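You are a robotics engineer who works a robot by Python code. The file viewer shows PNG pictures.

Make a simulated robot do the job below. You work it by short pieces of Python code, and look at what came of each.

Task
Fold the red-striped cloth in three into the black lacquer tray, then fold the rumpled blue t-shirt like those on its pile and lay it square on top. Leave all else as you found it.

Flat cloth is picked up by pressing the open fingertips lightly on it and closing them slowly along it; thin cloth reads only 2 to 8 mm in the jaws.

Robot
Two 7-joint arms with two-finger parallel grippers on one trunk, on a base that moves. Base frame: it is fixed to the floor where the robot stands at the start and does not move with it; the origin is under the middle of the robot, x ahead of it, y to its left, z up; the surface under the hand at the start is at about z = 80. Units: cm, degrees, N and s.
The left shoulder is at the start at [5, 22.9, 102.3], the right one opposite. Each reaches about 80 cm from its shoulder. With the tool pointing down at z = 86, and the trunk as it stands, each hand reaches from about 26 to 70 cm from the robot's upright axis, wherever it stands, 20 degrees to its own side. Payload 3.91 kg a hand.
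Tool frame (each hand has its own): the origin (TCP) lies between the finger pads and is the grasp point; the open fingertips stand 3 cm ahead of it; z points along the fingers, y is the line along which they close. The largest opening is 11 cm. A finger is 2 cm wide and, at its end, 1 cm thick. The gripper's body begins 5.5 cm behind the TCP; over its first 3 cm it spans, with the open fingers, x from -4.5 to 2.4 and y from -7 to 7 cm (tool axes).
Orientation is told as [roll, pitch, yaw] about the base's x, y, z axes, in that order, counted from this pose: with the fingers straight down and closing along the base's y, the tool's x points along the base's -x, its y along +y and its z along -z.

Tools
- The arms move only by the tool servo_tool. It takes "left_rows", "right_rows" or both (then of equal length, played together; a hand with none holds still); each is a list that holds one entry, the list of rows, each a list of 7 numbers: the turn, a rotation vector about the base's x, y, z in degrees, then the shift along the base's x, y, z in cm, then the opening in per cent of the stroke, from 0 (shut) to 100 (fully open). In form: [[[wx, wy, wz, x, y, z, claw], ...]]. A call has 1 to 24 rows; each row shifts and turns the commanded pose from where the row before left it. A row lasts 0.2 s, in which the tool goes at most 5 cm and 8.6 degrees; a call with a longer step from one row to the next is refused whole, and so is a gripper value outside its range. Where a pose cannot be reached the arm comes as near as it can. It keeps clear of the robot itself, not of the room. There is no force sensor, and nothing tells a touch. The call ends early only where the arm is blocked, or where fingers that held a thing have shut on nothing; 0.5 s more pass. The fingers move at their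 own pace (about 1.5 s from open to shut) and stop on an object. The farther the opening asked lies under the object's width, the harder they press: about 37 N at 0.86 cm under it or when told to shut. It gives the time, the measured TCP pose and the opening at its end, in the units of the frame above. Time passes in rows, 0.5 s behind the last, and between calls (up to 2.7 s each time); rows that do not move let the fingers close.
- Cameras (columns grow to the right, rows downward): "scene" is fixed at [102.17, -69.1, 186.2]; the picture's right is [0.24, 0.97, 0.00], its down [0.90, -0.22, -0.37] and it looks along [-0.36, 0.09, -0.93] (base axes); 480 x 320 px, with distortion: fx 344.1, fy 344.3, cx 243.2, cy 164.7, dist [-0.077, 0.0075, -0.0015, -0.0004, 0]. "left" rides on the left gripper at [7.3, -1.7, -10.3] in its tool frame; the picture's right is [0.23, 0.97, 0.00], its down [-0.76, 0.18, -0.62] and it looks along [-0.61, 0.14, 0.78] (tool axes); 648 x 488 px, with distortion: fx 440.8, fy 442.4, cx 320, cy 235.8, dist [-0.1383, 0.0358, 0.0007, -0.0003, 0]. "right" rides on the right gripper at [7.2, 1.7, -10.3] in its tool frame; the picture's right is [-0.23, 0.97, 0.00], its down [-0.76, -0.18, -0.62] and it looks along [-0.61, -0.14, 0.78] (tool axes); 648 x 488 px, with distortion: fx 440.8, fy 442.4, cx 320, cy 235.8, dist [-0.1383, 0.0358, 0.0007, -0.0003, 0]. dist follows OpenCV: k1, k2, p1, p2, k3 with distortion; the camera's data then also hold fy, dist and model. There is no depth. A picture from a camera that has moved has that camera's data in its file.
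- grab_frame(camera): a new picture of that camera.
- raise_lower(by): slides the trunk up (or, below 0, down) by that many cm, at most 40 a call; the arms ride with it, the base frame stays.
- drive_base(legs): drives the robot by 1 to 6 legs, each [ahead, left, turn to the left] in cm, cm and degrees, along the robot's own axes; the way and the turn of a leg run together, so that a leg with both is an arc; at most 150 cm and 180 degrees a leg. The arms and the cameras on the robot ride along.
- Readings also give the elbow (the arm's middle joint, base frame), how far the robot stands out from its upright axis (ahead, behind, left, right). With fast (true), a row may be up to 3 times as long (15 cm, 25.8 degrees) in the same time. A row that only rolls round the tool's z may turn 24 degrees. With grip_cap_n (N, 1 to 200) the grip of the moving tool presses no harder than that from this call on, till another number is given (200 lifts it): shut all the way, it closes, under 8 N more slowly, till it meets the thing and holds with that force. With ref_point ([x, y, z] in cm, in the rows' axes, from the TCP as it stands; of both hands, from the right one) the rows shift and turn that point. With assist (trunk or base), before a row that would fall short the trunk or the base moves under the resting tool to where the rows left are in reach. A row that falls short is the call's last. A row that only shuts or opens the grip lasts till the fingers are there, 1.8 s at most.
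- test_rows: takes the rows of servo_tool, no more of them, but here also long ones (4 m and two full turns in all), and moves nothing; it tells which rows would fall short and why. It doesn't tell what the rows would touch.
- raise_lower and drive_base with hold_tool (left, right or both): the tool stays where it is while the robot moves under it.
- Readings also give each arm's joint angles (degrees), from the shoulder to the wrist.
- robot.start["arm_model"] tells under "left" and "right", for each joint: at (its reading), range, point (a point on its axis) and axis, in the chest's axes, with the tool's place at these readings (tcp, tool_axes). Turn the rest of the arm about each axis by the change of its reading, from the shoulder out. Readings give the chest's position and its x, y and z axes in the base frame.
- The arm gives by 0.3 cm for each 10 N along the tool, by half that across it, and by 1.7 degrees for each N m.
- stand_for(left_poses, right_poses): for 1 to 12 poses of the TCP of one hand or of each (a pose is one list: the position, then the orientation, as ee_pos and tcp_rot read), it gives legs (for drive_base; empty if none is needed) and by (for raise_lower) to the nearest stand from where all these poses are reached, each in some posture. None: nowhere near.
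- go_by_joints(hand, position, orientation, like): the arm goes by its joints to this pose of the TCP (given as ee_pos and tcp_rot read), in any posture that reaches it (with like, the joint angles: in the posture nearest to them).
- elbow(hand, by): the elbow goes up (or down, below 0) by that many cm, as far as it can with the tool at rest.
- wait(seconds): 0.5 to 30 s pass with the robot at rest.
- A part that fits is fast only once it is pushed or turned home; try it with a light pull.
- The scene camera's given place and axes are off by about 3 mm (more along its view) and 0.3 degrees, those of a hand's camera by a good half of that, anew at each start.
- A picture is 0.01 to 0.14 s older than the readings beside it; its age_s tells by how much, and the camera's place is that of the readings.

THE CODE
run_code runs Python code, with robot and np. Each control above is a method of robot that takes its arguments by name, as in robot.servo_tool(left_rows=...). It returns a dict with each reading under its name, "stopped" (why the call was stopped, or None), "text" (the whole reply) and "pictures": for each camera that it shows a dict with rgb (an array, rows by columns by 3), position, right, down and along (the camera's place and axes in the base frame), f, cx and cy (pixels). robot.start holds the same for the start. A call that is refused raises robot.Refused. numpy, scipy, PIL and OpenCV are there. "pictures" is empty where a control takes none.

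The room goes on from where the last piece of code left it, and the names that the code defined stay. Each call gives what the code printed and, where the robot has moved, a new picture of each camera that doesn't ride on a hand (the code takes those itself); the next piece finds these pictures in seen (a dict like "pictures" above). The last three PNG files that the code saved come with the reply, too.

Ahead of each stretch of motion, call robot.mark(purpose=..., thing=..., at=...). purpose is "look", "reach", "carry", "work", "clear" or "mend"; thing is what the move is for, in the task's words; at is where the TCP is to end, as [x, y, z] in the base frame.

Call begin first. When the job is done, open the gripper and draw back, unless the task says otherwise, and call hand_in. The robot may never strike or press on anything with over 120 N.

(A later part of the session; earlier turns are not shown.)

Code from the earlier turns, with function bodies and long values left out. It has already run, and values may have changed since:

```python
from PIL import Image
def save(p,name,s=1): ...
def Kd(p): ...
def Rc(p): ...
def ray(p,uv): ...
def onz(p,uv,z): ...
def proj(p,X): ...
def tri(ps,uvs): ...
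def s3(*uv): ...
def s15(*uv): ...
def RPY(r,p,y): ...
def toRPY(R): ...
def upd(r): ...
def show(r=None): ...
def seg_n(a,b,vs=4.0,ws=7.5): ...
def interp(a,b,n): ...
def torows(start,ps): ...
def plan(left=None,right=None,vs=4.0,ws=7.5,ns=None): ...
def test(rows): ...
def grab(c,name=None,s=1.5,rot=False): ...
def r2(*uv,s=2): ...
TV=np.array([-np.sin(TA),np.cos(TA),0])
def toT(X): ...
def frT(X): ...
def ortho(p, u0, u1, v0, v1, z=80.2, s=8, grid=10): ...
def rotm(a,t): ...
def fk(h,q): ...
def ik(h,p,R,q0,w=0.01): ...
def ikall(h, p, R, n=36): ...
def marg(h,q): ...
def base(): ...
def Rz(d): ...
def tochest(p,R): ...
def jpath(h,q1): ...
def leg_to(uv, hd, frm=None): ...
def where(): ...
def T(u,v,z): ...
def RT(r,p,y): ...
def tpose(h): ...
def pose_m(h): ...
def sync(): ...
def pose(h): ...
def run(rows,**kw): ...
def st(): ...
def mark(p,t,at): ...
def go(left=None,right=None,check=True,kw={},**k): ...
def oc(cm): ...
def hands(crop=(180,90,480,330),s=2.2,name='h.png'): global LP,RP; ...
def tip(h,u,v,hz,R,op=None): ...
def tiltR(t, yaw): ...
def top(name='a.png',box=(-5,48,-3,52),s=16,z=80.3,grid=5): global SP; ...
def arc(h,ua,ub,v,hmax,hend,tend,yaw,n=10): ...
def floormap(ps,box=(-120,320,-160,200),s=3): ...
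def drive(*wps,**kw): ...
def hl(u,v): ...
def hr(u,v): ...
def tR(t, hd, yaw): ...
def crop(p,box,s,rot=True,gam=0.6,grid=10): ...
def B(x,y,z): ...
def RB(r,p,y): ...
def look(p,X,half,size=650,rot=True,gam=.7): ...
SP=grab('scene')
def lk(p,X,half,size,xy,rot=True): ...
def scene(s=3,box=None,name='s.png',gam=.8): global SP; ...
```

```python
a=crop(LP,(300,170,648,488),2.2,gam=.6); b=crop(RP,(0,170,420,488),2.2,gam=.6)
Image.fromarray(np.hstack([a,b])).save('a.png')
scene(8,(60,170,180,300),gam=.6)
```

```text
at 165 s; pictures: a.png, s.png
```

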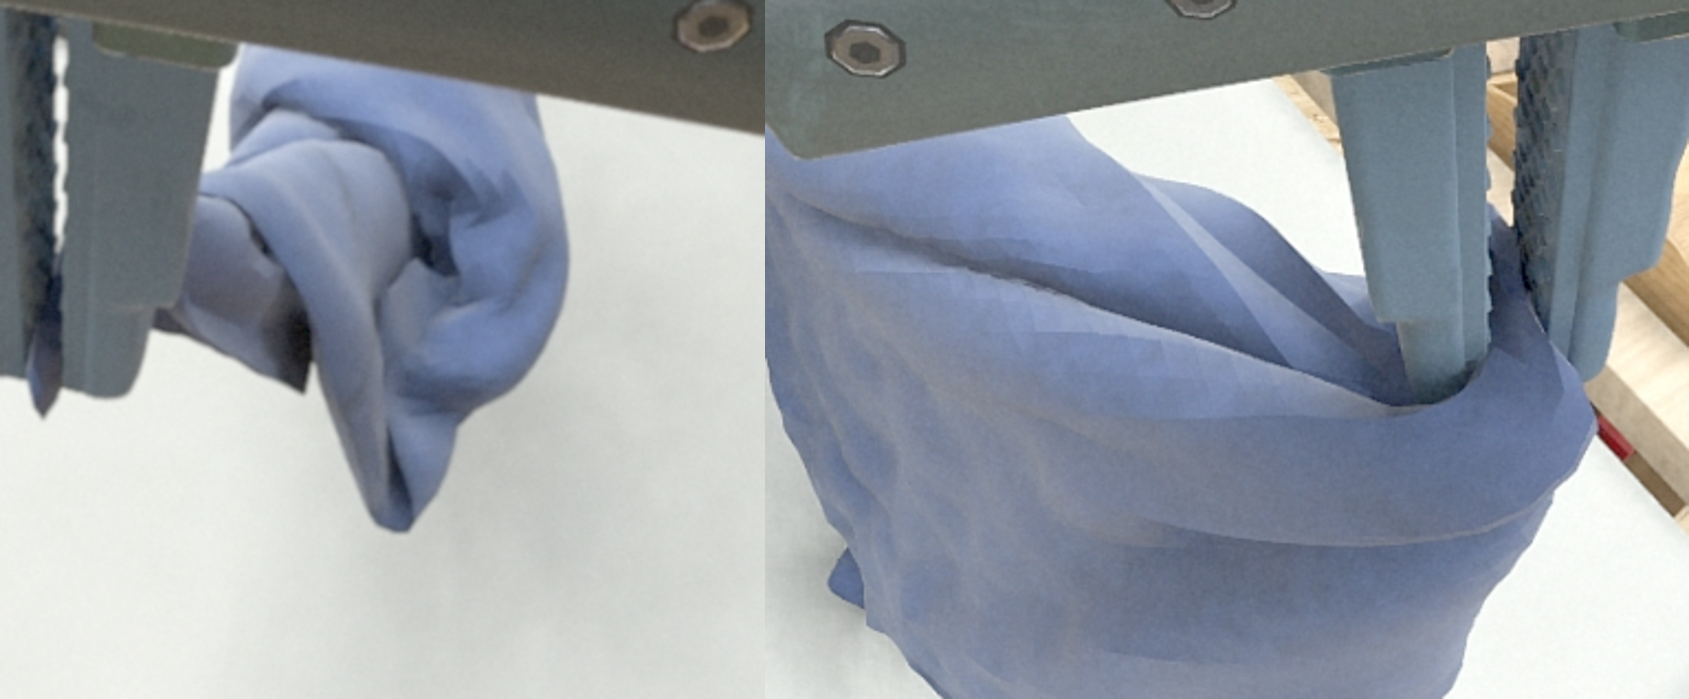

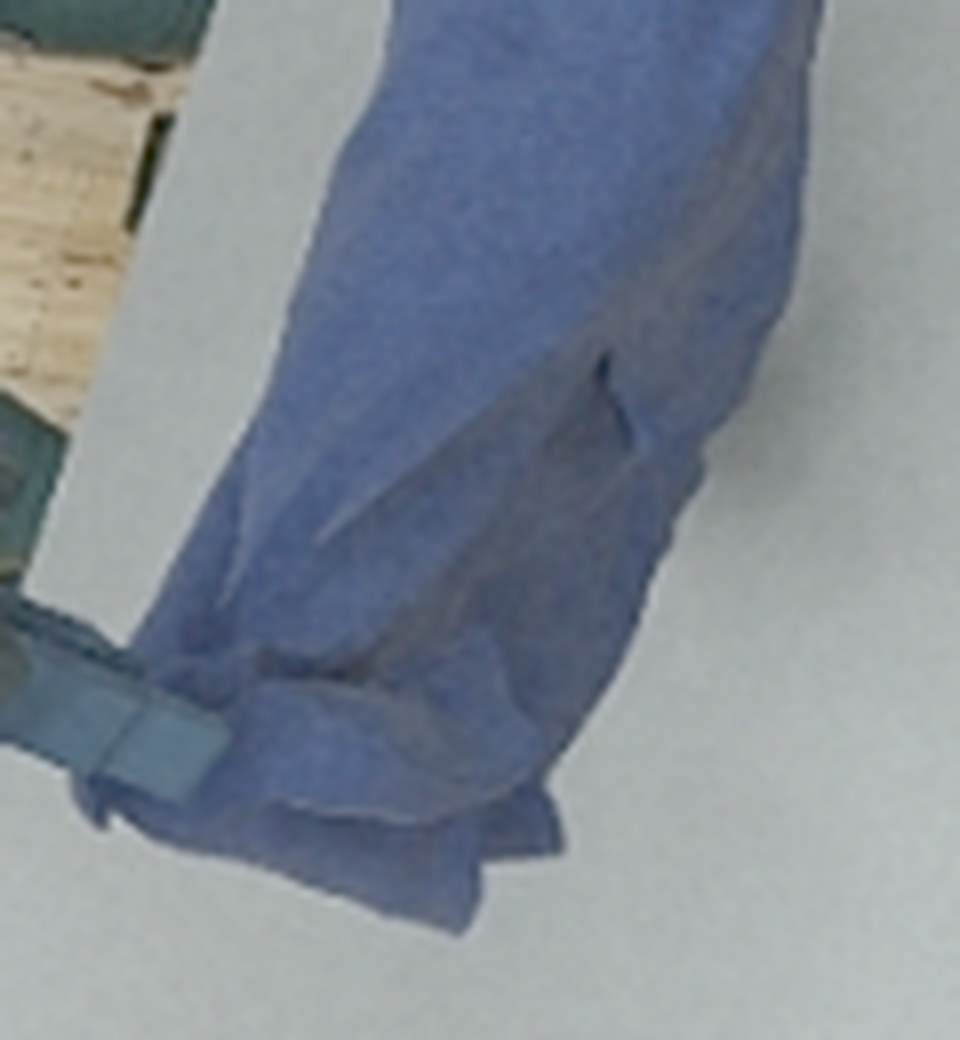

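```python
mark('work','rumpled blue t-shirt',T(58,24,170))
r=upd(robot.raise_lower(by=25)); sync(); st()
rows=plan(left=[(T(42,25,160),tR(-60,90,-80)),(T(56,24,170),tR(-80,90,-85))],right=[(T(74,26,132),tR(-30,90,75)),(T(70,25,118),tR(-25,90,75))],vs=4)
test(rows)
```

```text
left T [ 20.96  26.1  146.86] [23.7 -8.4  3.1] open 0.41 cmd-meas [0. 0. 0.] q [ 141.   40. -105.   62.  113.  -99.  -61.]
right T [ 76.9   26.13 146.84] [-29.2  -7.2 151.9] open 0.7 cmd-meas [0. 0. 0.] q [ 138.   34.  -98.   70.   98. -102.  -28.]
t 168.8 base (array([ 51.01, -25.81]), np.float64(89.8)) chest z 127.34
12 rows: every row is in reach
at 169 s; pictures: scene
```

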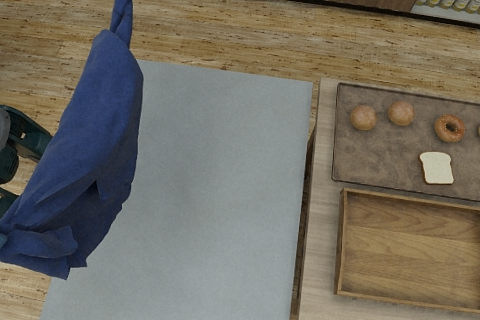

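```python
scene(3,(0,0,200,320),name='s0.png',gam=.6)
run(rows); st()
go(right=[(T(71,24,117),None,oc(6)),(T(86,12,116),RT(0,-35,150),oc(7))],vs=4,ns=[4,0])
hands(None,1.1); scene(3.5,(0,0,330,320))
```

```text
left T [ 56.08  23.94 170.21] [80.  -4.9  0.9] open 0.41 cmd-meas [-0.08  0.06 -0.21] q [ 154.  -13. -103.   31.   89.  -72.  -39.]
right T [ 70.2   24.94 118.19] [-24.3  -6.3 166.4] open 0.67 cmd-meas [-0.2   0.06 -0.19] q [ 115.   46. -106.  109.   84.  -75.  -12.]
t 173.3 base (array([ 51.01, -25.81]), np.float64(89.8)) chest z 127.35
9 rows: every row is in reach
left T [ 56.08  23.99 170.14] [80.  -4.9  0.9] open 0.41 cmd-meas [-0.08  0.01 -0.14] q [ 154.  -13. -103.   32.   89.  -72.  -39.]
right T [ 86.09  11.84 116.21] [  0.3 -35.3 149.8] open 6.99 cmd-meas [-0.09  0.16 -0.21] q [ 110.   95. -100.  117.  115.  -72.  -39.]
t 176.1 base (array([ 51.01, -25.81]), np.float64(89.8)) chest z 127.35
at 177 s; pictures: scene, s0.png, h.png, s.png
```

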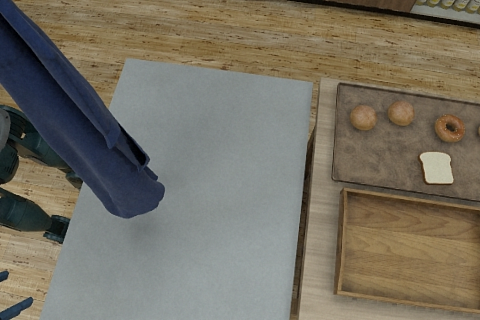

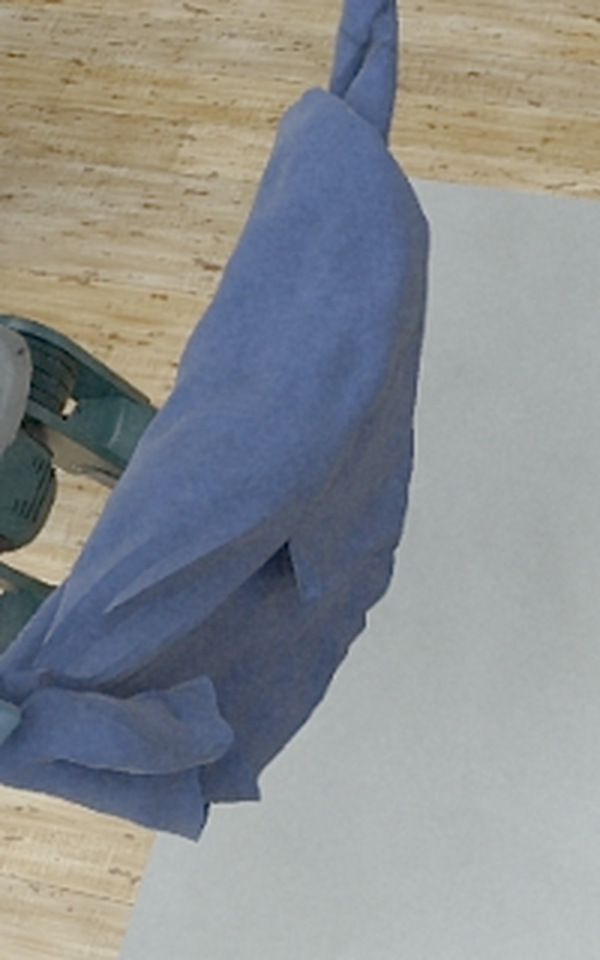

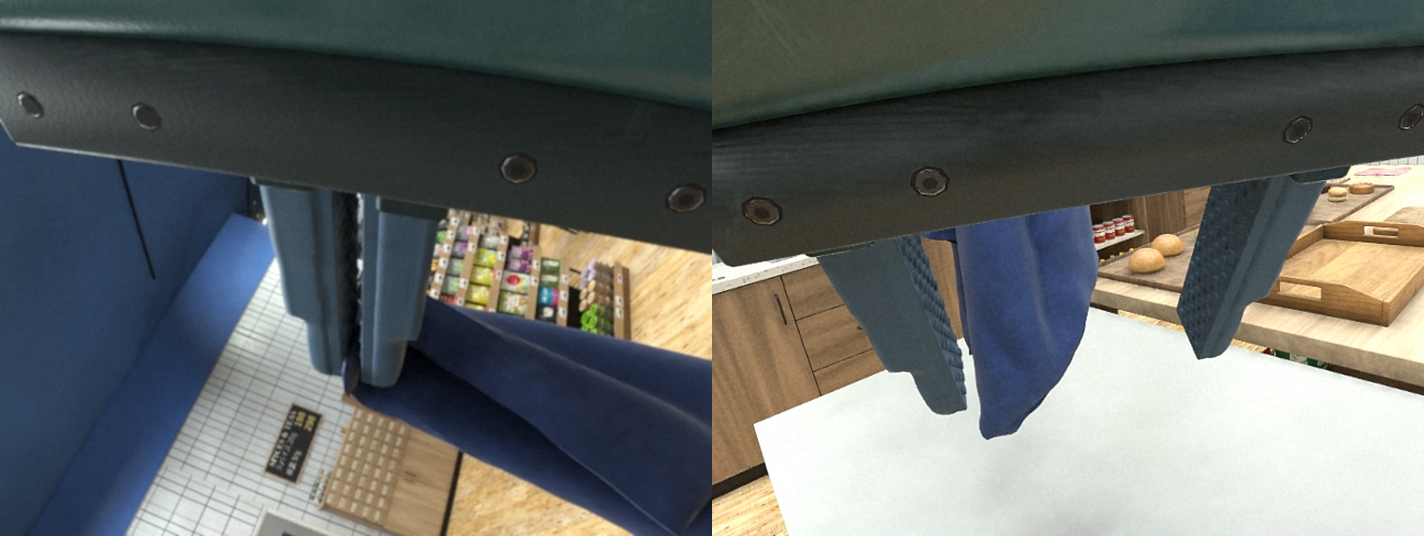

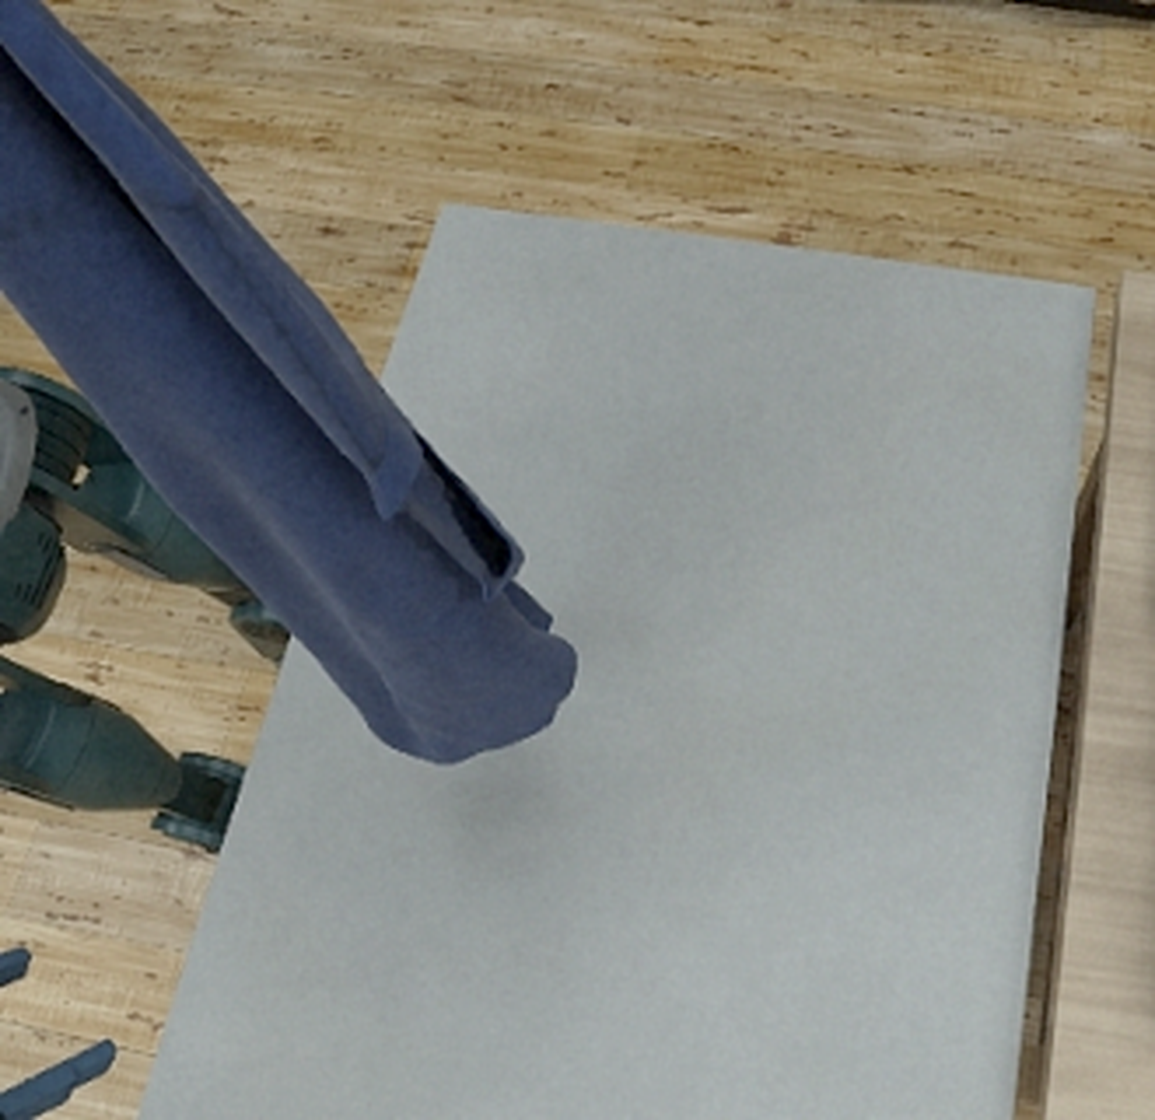

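```python
scene(5.5,(0,0,200,230),gam=.55); RP=grab('right')
Image.fromarray(crop(RP,(140,170,420,420),4,gam=.55)).save('a.png')
```

```text
at 179 s; pictures: s.png, a.png
```

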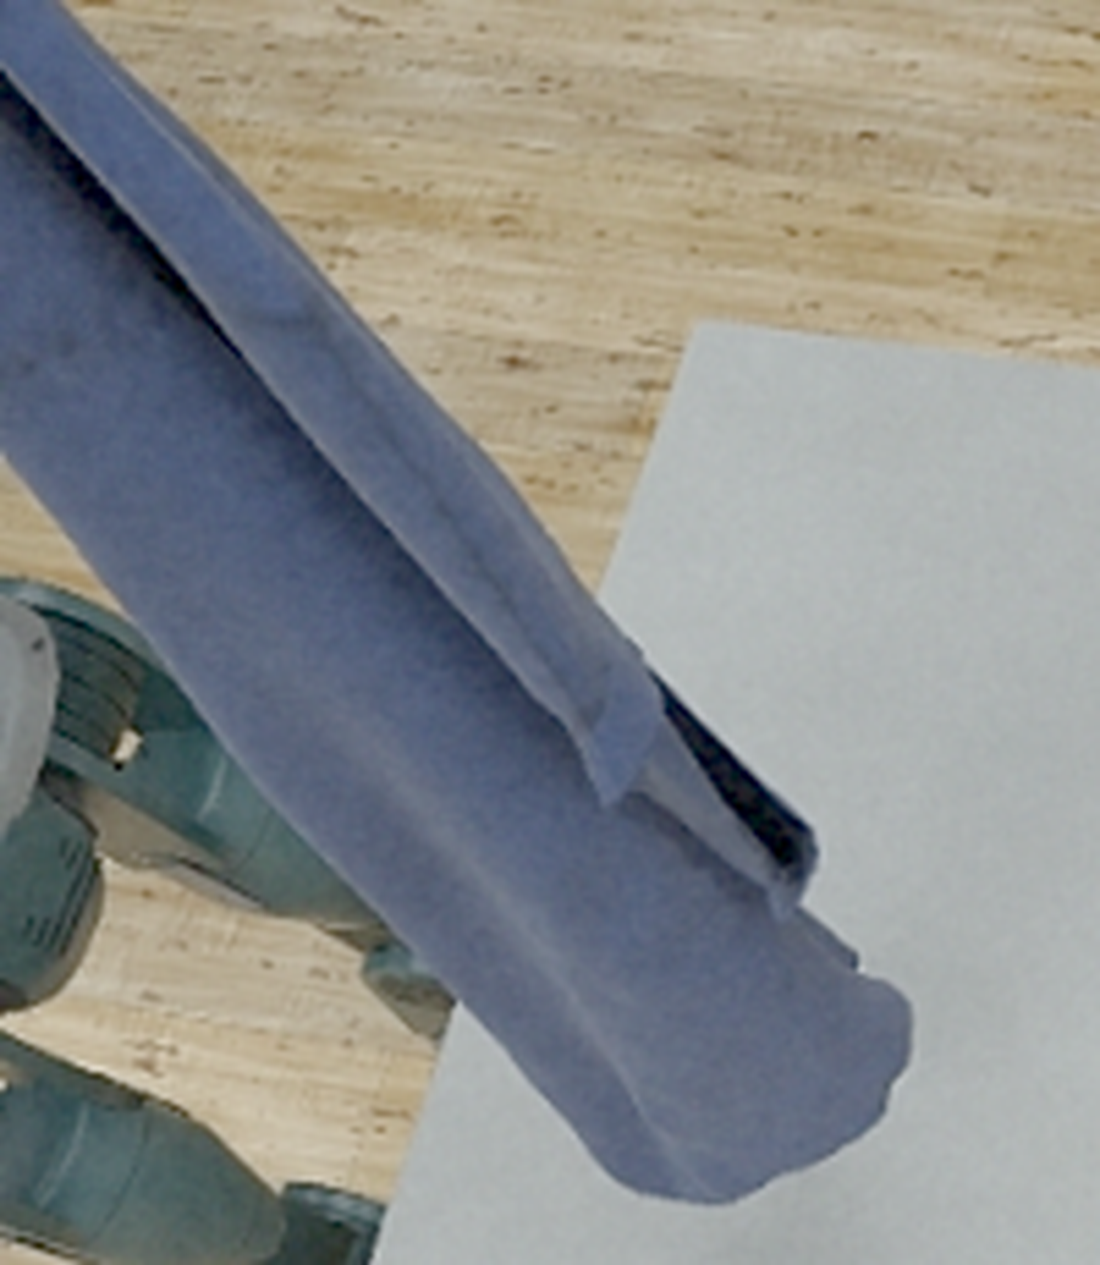

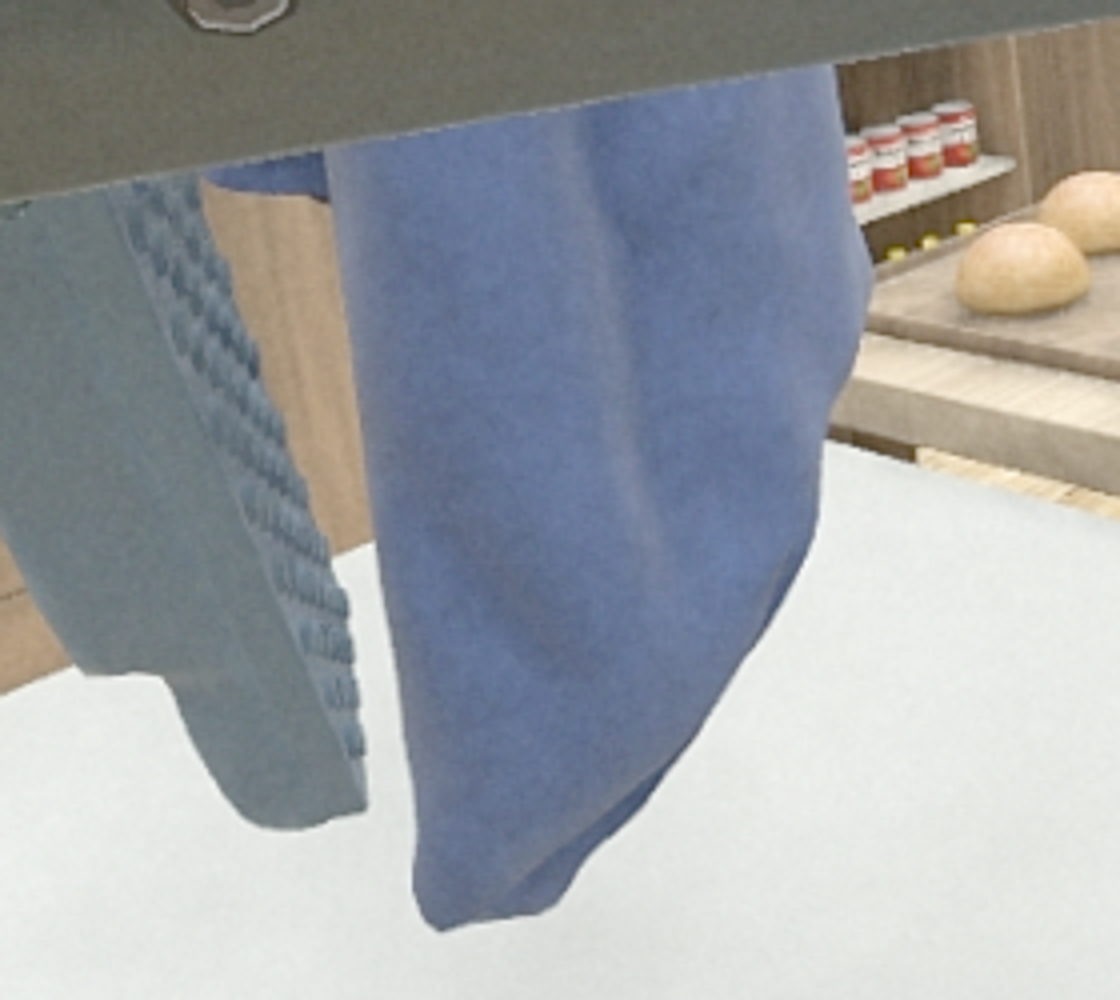

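```python
def onv(p,uv,v):
    r=ray(p,uv); o=np.array(p['position']); t=(v-toT(o)[1])/(r@TV); return toT(o+r*t[:,None])
def sc(*uv,s=5.5,o=(0,0)): return [((u+.5)/s-.5+o[0],(v+.5)/s-.5+o[1]) for u,v in uv]
def rc(*uv,s=4,o=(140,170)): return [(647-((u+.5)/s-.5+o[0]),487-((v+.5)/s-.5+o[1])) for u,v in uv]
for v in(27,30,33): print(v,onv(SP,sc((0,20),(290,325),(610,700),(610,805),(660,680),(790,915),(815,850),(860,965),(910,1030),(720,1200)),v).round(1).tolist())
for a in ((720,1200),(620,1170),(910,1030),(880,1110)):
  for b in((440,930),(815,530),(870,270)):
    X,e=tri([SP,RP],[sc(a),rc(b)]); print(a,b,toT(X),e)
```

```text
27 [[53.7, 27.0, 159.5], [52.4, 27.0, 148.4], [51.2, 27.0, 126.0], [54.2, 27.0, 123.4], [48.6, 27.0, 122.8], [50.2, 27.0, 102.5], [46.4, 27.0, 101.6], [48.2, 27.0, 90.2], [47.8, 27.0, 77.8], [64.0, 27.0, 101.3]]
30 [[56.1, 30.0, 162.1], [55.0, 30.0, 152.0], [53.9, 30.0, 131.8], [56.6, 30.0, 129.5], [51.5, 30.0, 128.9], [53.0, 30.0, 110.5], [49.5, 30.0, 109.7], [51.2, 30.0, 99.5], [50.8, 30.0, 88.2], [65.5, 30.0, 109.4]]
33 [[58.6, 33.0, 164.7], [57.5, 33.0, 155.7], [56.6, 33.0, 137.6], [59.0, 33.0, 135.5], [54.4, 33.0, 135.0], [55.8, 33.0, 118.6], [52.7, 33.0, 117.9], [54.2, 33.0, 108.7], [53.8, 33.0, 98.6], [66.9, 33.0, 117.6]]
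(720, 1200) (440, 930) [61.1  22.11 93.59] [2.4, 2.4]
(720, 1200) (815, 530) [ 65.21  28.68 103.98] [0.93, 0.93]
(720, 1200) (870, 270) [ 66.15  30.76 109.89] [0.8, 0.8]
(620, 1170) (440, 930) [62.28 19.51 96.11] [0.28, 0.28]
(620, 1170) (815, 530) [ 66.28  25.88 105.89] [2.57, 2.57]
(620, 1170) (870, 270) [ 67.06  28.01 111.25] [2.34, 2.34]
(910, 1030) (440, 930) [48.41 27.31 84.69] [2.03, 2.03]
(910, 1030) (815, 530) [55.95 34.88 99.75] [2.2, 2.2]
(910, 1030) (870, 270) [ 57.95  36.94 107.55] [1.92, 1.92]
(880, 1110) (440, 930) [53.12 26.46 87.22] [3.23, 3.23]
(880, 1110) (815, 530) [ 59.18  33.73 100.54] [0.9, 0.9]
(880, 1110) (870, 270) [ 60.8   35.76 107.85] [0.74, 0.74]
at 179 s; pictures: none, as the robot has not moved
```

```python
mark('work','rumpled blue t-shirt',T(3,30,91))
go(left=[(T(67,20,166),Rz(-20)@tR(-78,90,-85)),(T(64,21,157),Rz(-18)@tR(-72,90,-85)),(T(36,26,128),tR(-45,90,-85)),(T(14,29,104),Rz(10)@tR(-28,90,-85)),(T(2,30,91),Rz(15)@tR(-20,90,-85))],vs=[3.5,3,4.5,4.5,3.5])
hands(None,1.1); top(box=(-10,95,-5,72),s=13,z=81.5,grid=10)
```

```text
32 rows: every row is in reach
left T [ 2.04 29.97 91.11] [20.1 -1.6 19.7] open 0.38 cmd-meas [-0.04  0.03 -0.11] q [  84.   56. -119.   64.   92.  -40.  -58.]
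right T [ 86.1   11.85 116.14] [  0.3 -35.3 149.8] open 6.99 cmd-meas [-0.1   0.15 -0.14] q [ 110.   95. -100.  117.  115.  -72.  -39.]
t 186.4 base (array([ 51.01, -25.81]), np.float64(89.8)) chest z 127.3
at 187 s; pictures: scene, h.png, a.png
```

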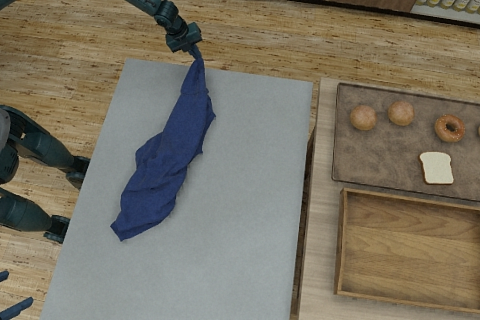

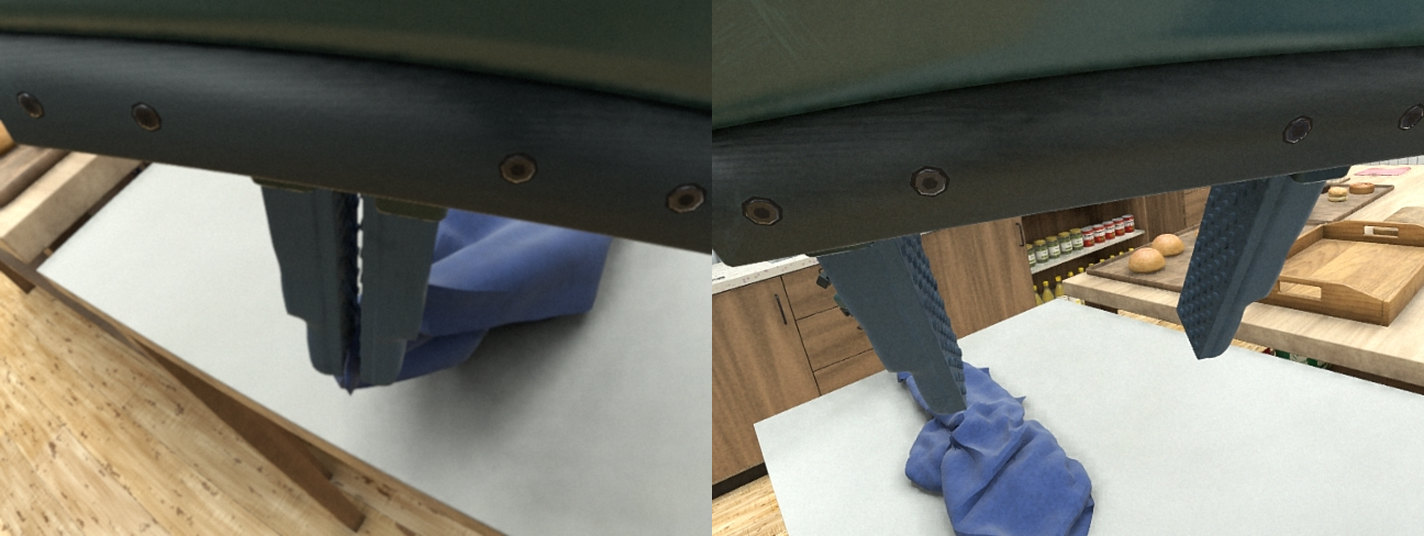

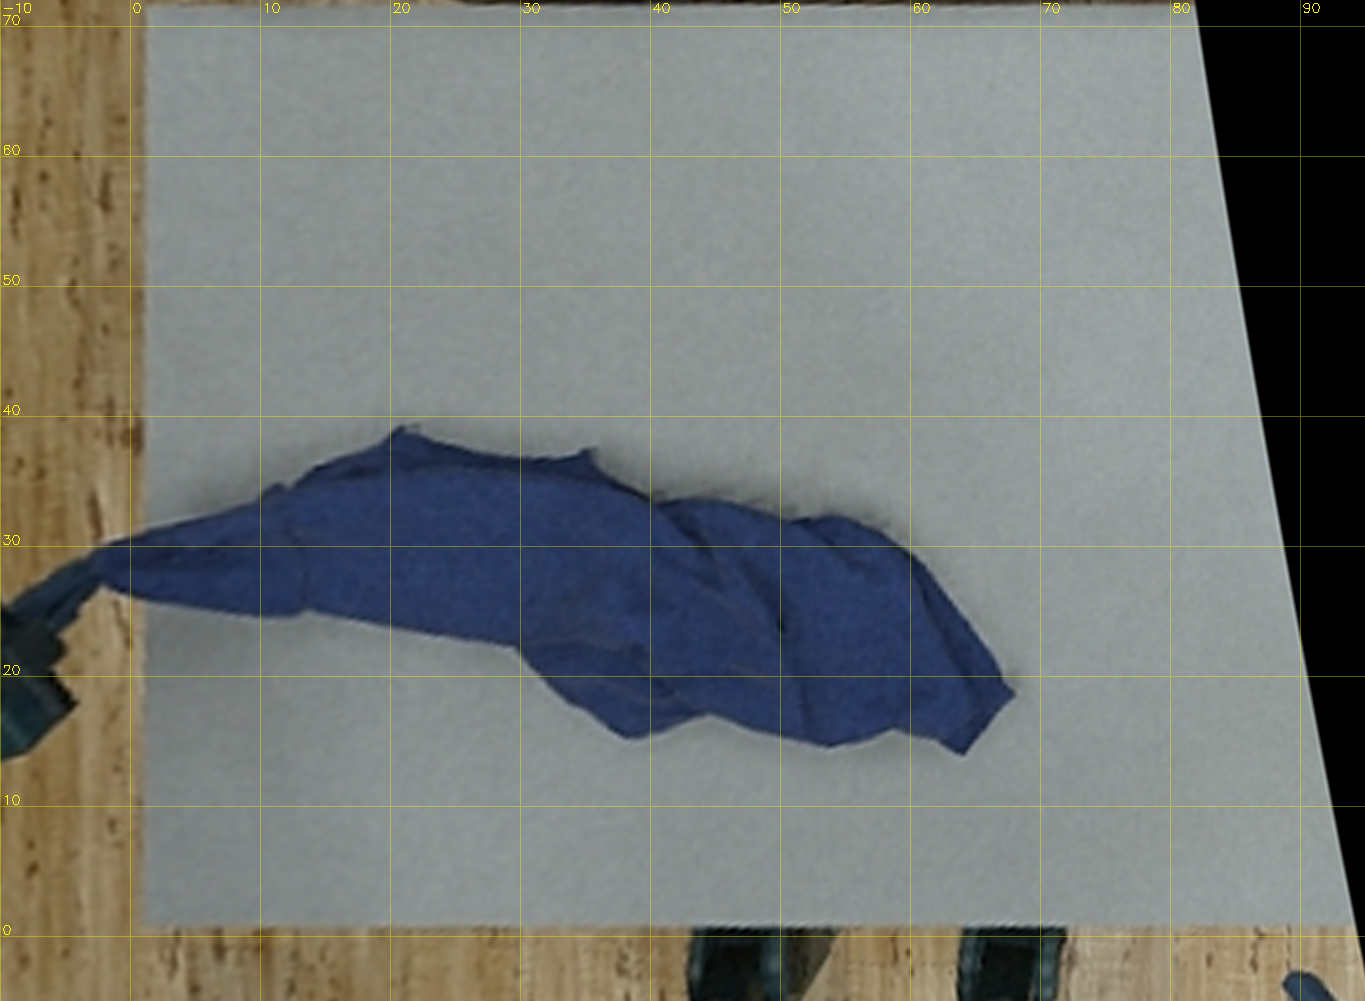

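```python
for z in(75,80,85,90,95): print(z,toT(onz(SP,[(10,120),(19,148)],z)).round(1).tolist())
Image.fromarray((255*(ortho(SP,0,72,8,46,z=81.5,s=19,grid=5)/255.)**.55).astype('u1')).save('a.png')
Image.fromarray(crop(RP,(150,310,370,488),5,gam=.55)).save('b.png')
```

```text
75 [[30.6, -39.6, 75.0], [41.2, -31.1, 75.0]]
80 [[32.8, -35.2, 80.0], [42.9, -27.1, 80.0]]
85 [[35.0, -30.8, 85.0], [44.6, -23.1, 85.0]]
90 [[37.2, -26.4, 90.0], [46.3, -19.1, 90.0]]
95 [[39.3, -22.0, 95.0], [48.0, -15.1, 95.0]]
at 187 s; pictures: a.png, b.png
```

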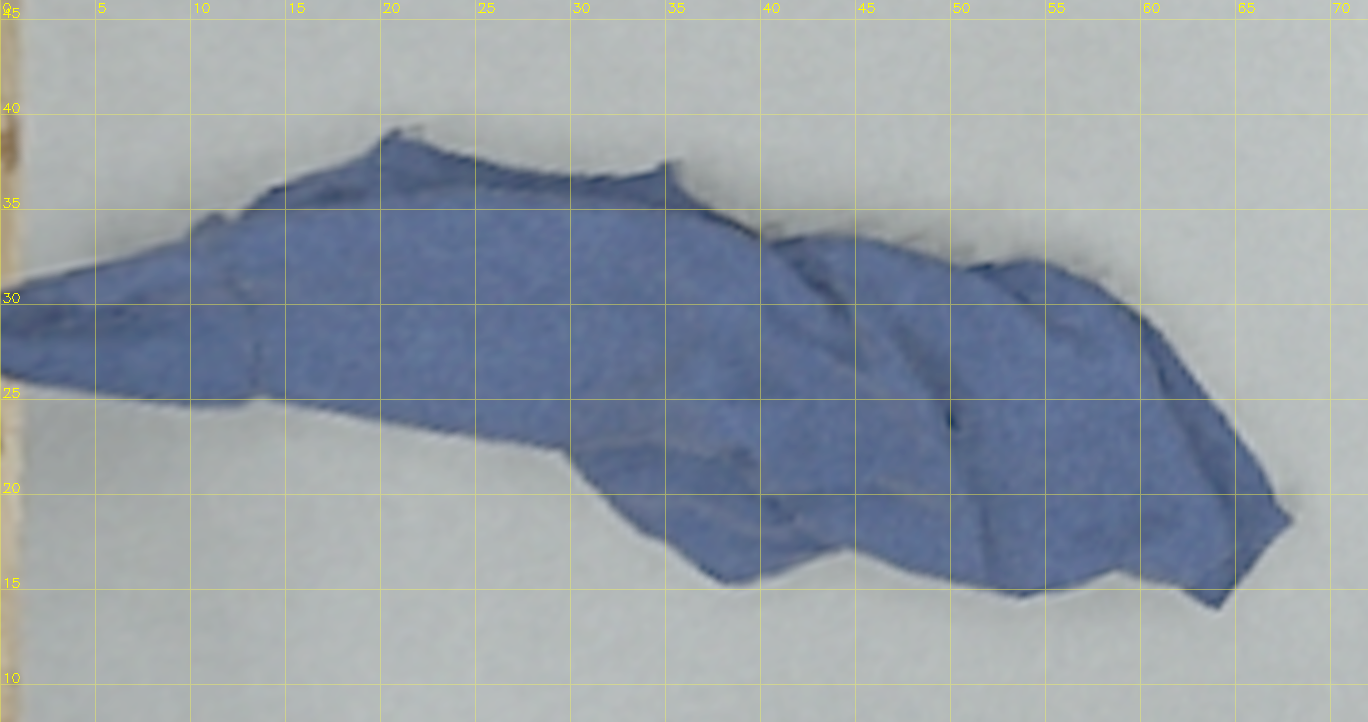

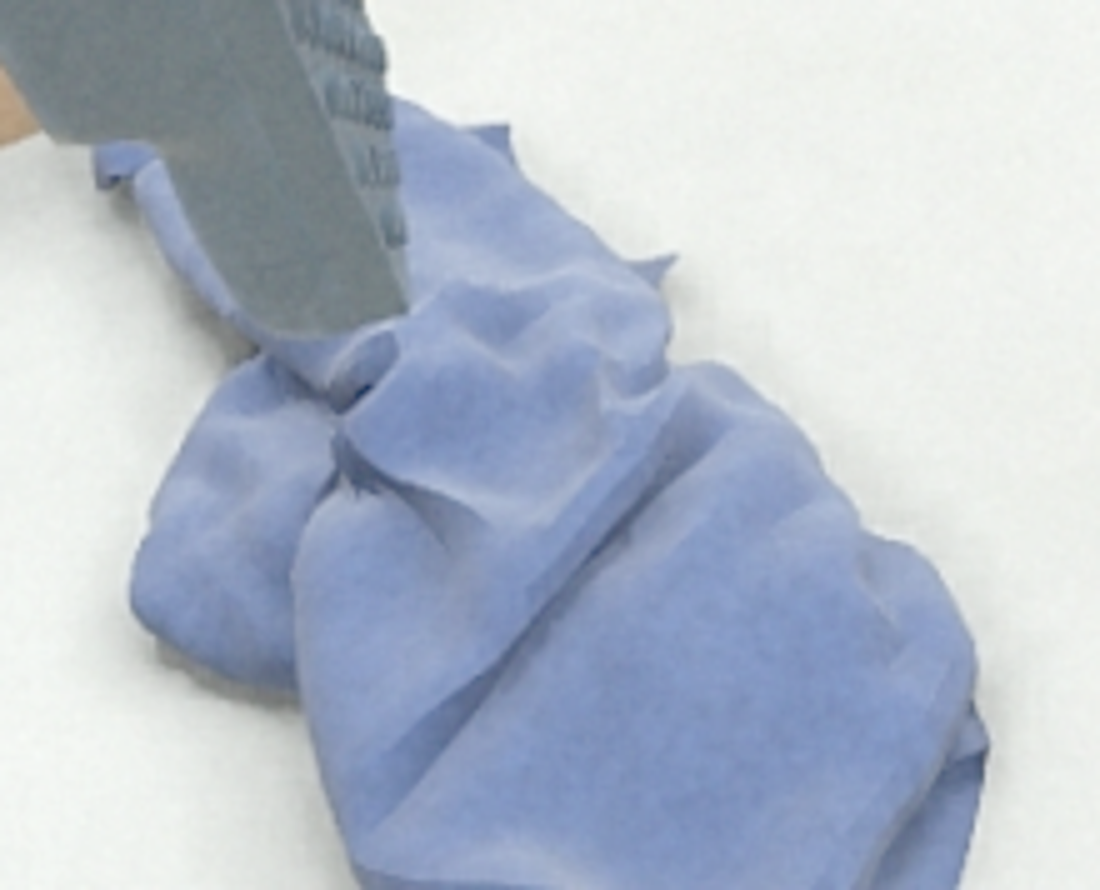

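```python
mark('reach','rumpled blue t-shirt',T(35.5,37,83))
drive((31,-22,90),hold_tool='left')
r=upd(robot.raise_lower(by=-12,hold_tool='left')); sync(); print(r['stopped'])
go(right=[tip('right',37,37.5,16,RT(0,0,165),oc(5)),tip('right',36,37.5,8,RT(0,0,165),oc(4.5))],vs=4)
hands(None,1.1)
Image.fromarray((255*(ortho(RP,20,50,25,45,z=80.5,s=36,grid=2)/255.)**.6).astype('u1')).save('a.png')
```

```text
[[3.8, 20.0, 0.2]] stopped None dt 5.3 (array([ 31.38, -22.39]), np.float64(89.9))
None
13 rows: every row is in reach
left T [ 2.2  29.82 91.15] [20.1 -1.5 19.9] open 0.38 cmd-meas [-0.02 -0.02 -0.01] q [ 104.   53. -120.  102.   74.  -62.  -15.]
right T [36.   37.51 90.92] [ -0.1   0.1 165. ] open 4.38 cmd-meas [ 0.   -0.01  0.03] q [  92.    3. -109.   46.  105.  -78.  -34.]
t 197.1 base (array([ 31.38, -22.39]), np.float64(89.9)) chest z 115.28
at 197 s; pictures: scene, h.png, a.png
```

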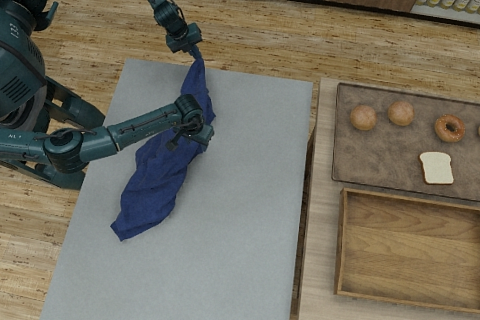

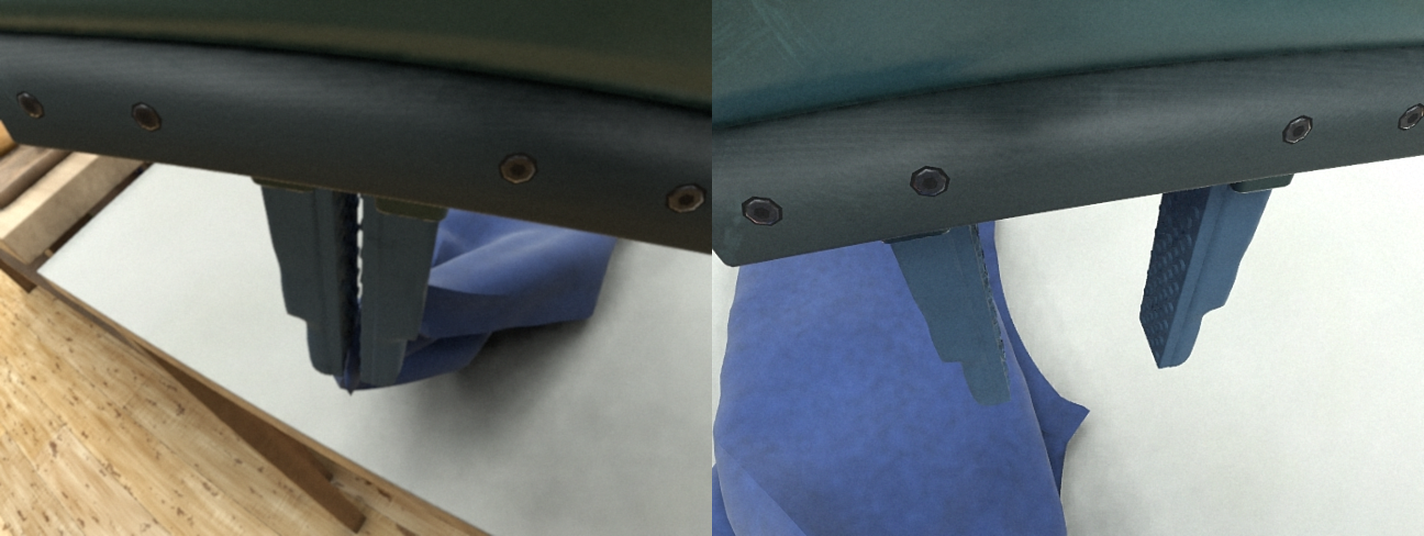

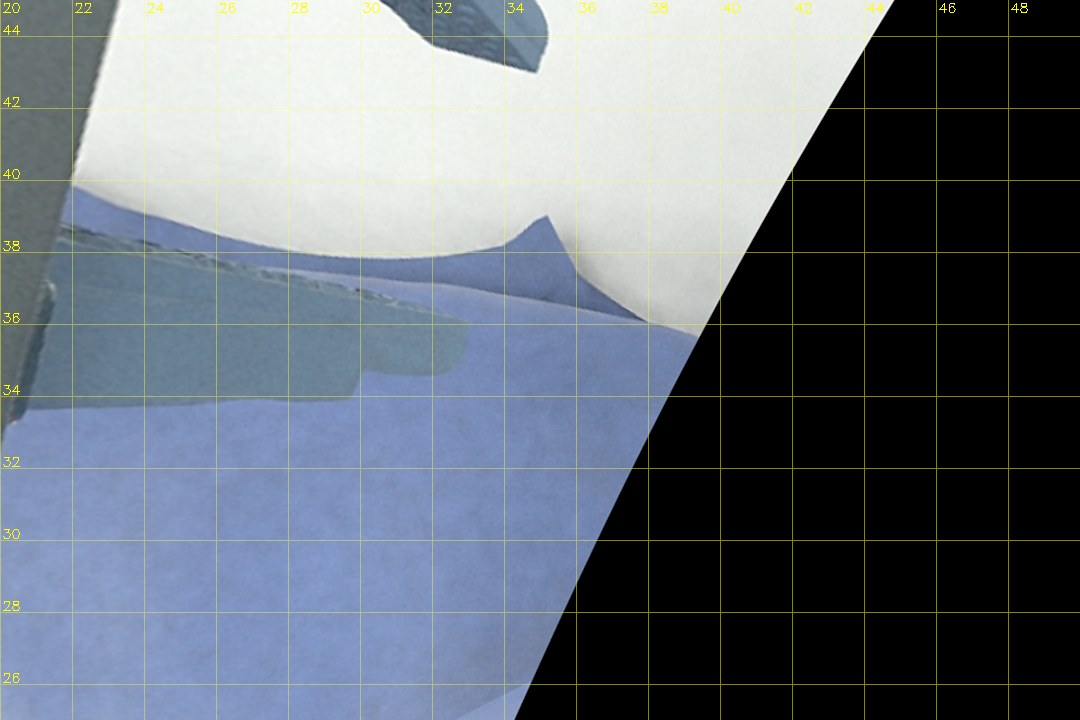

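```python
R_=RT(0,0,150)
go(right=[tip('right',42.3,39.8,4,R_,oc(5)),tip('right',42.6,39.8,1.0,R_),tip('right',39.8,34.7,0.9,R_)],vs=[3,2,1.5])
hands(None,1.1); top(box=(0,72,8,46),s=19,z=81.5,grid=5)
```

```text
9 rows: every row is in reach
left T [ 2.18 29.82 91.12] [20.1 -1.5 19.9] open 0.38 cmd-meas [-0.01 -0.01  0.02] q [ 104.   53. -120.  102.   74.  -62.  -15.]
right T [39.81 34.66 83.86] [ -0.1  -0.1 149.9] open 5.08 cmd-meas [-0.01  0.04 -0.01] q [  87.   12. -112.   59.  100.  -69.  -14.]
t 201.1 base (array([ 31.38, -22.39]), np.float64(89.9)) chest z 115.41
at 202 s; pictures: scene, h.png, a.png
```

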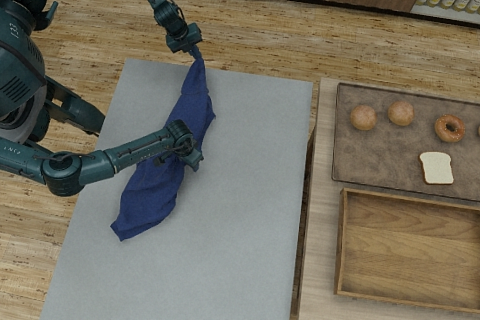

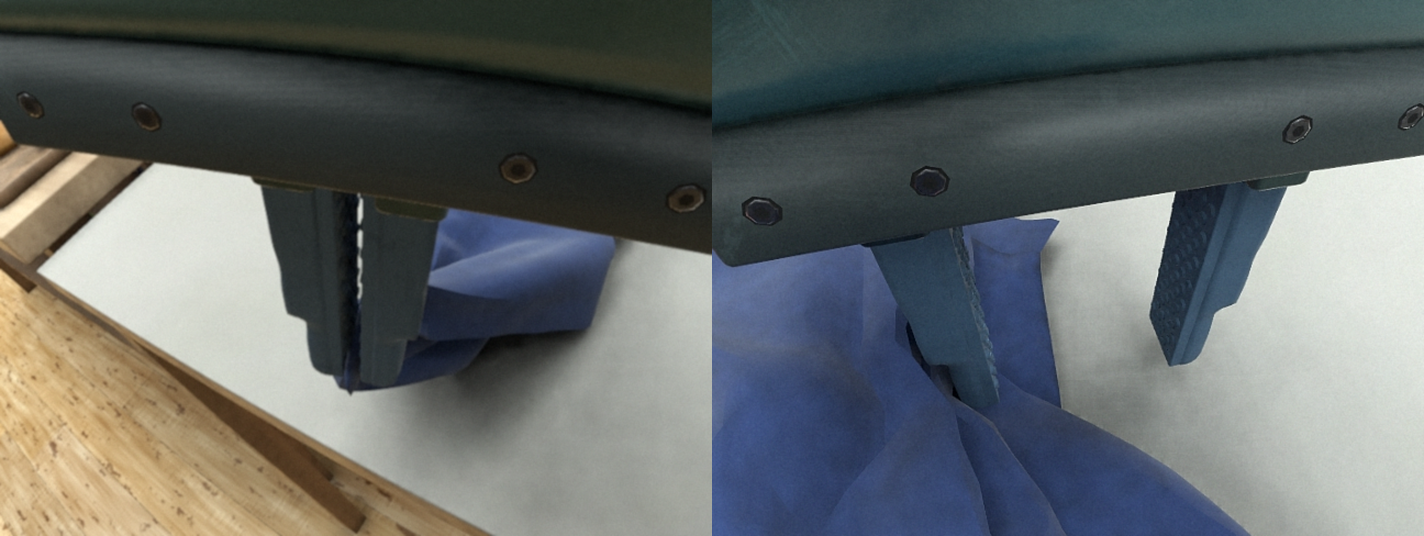

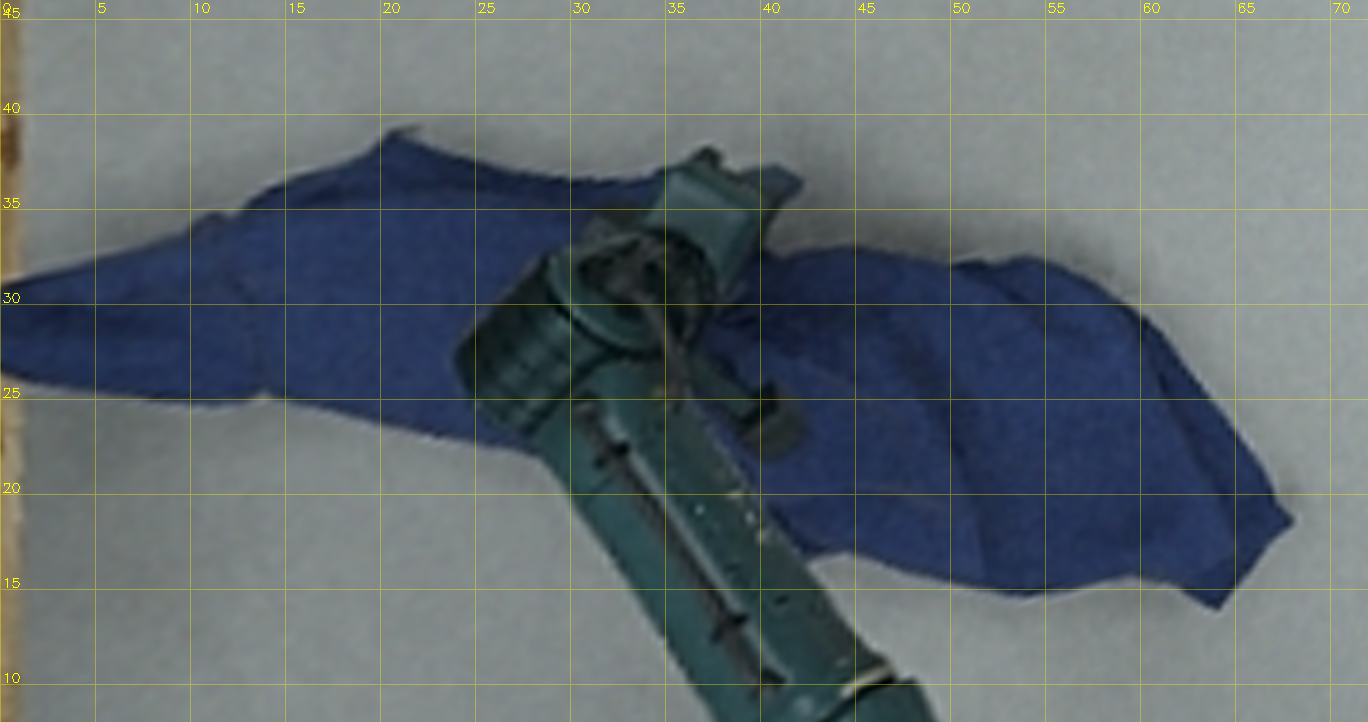

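```python
go(right=[tip('right',38.3,35.6,1.0,R_),tip('right',37.2,33.8,0.9,R_)],vs=[1.5,1.2])
hands((150,170,500,488),2)
```

```text
4 rows: every row is in reach
left T [ 2.18 29.83 91.12] [20.1 -1.5 19.9] open 0.38 cmd-meas [-0.01 -0.03  0.02] q [ 104.   53. -120.  102.   74.  -62.  -15.]
right T [37.19 33.8  83.83] [  0.   -0.1 149.9] open 5.08 cmd-meas [0.01 0.   0.02] q [  87.    9. -111.   59.   99.  -70.  -11.]
t 202.8 base (array([ 31.38, -22.39]), np.float64(89.9)) chest z 115.41
at 203 s; pictures: scene, h.png
```

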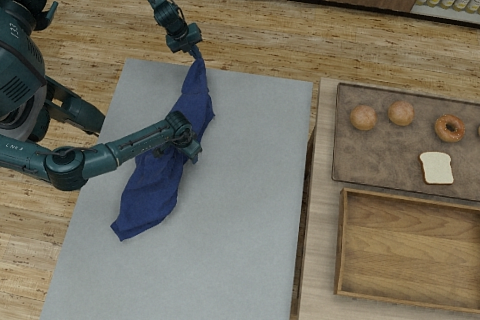

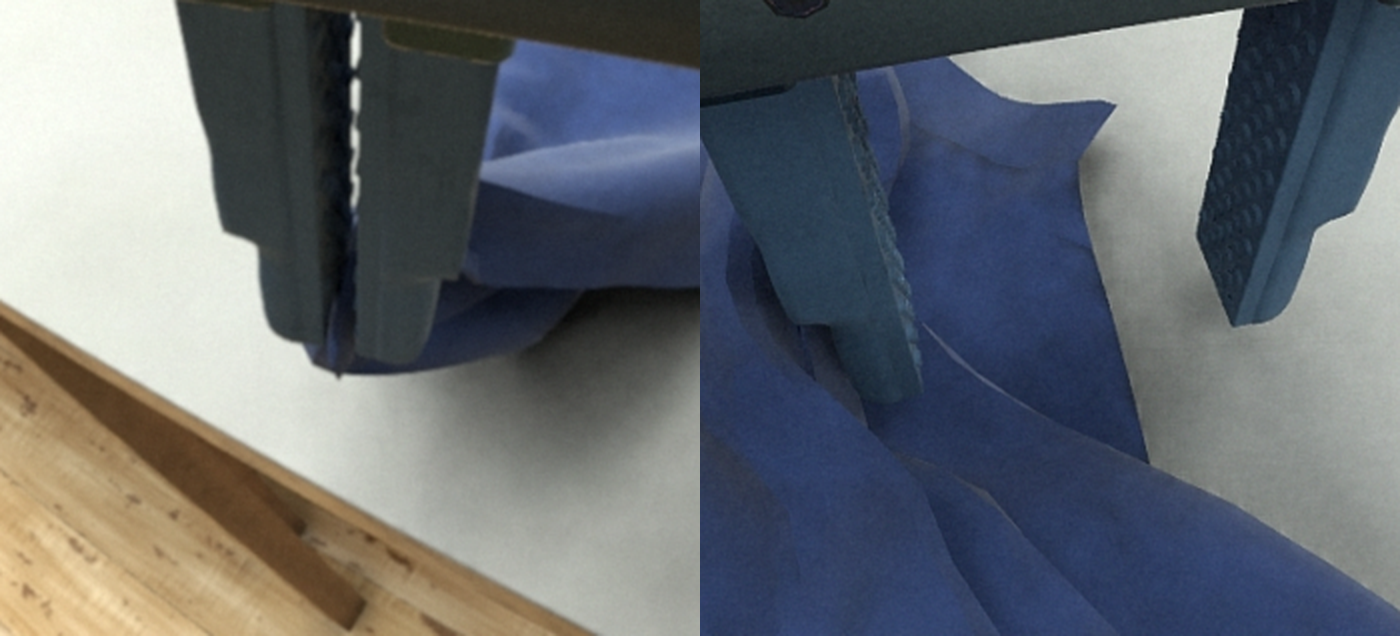

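```python
go(right=[tip('right',36.9,34.5,1.5,R_),tip('right',36.6,34.9,0.9,R_),tip('right',36.6,34.9,-0.1,R_),tip('right',35.45,32.9,-0.1,R_,0)],ns=[1,1,2,10])
hands((150,170,500,488),2)
```

```text
14 rows: every row is in reach
left T [ 2.18 29.81 91.14] [20.1 -1.5 19.9] open 0.38 cmd-meas [-0.01 -0.    0.  ] q [ 104.   53. -120.  102.   74.  -62.  -15.]
right T [35.53 33.03 83.09] [  0.   -0.1 150. ] open 0.23 cmd-meas [-0.08 -0.13 -0.24] q [  87.    7. -113.   59.  100.  -68.   -9.]
t 208.7 base (array([ 31.38, -22.39]), np.float64(89.9)) chest z 115.33
at 209 s; pictures: scene, h.png
```

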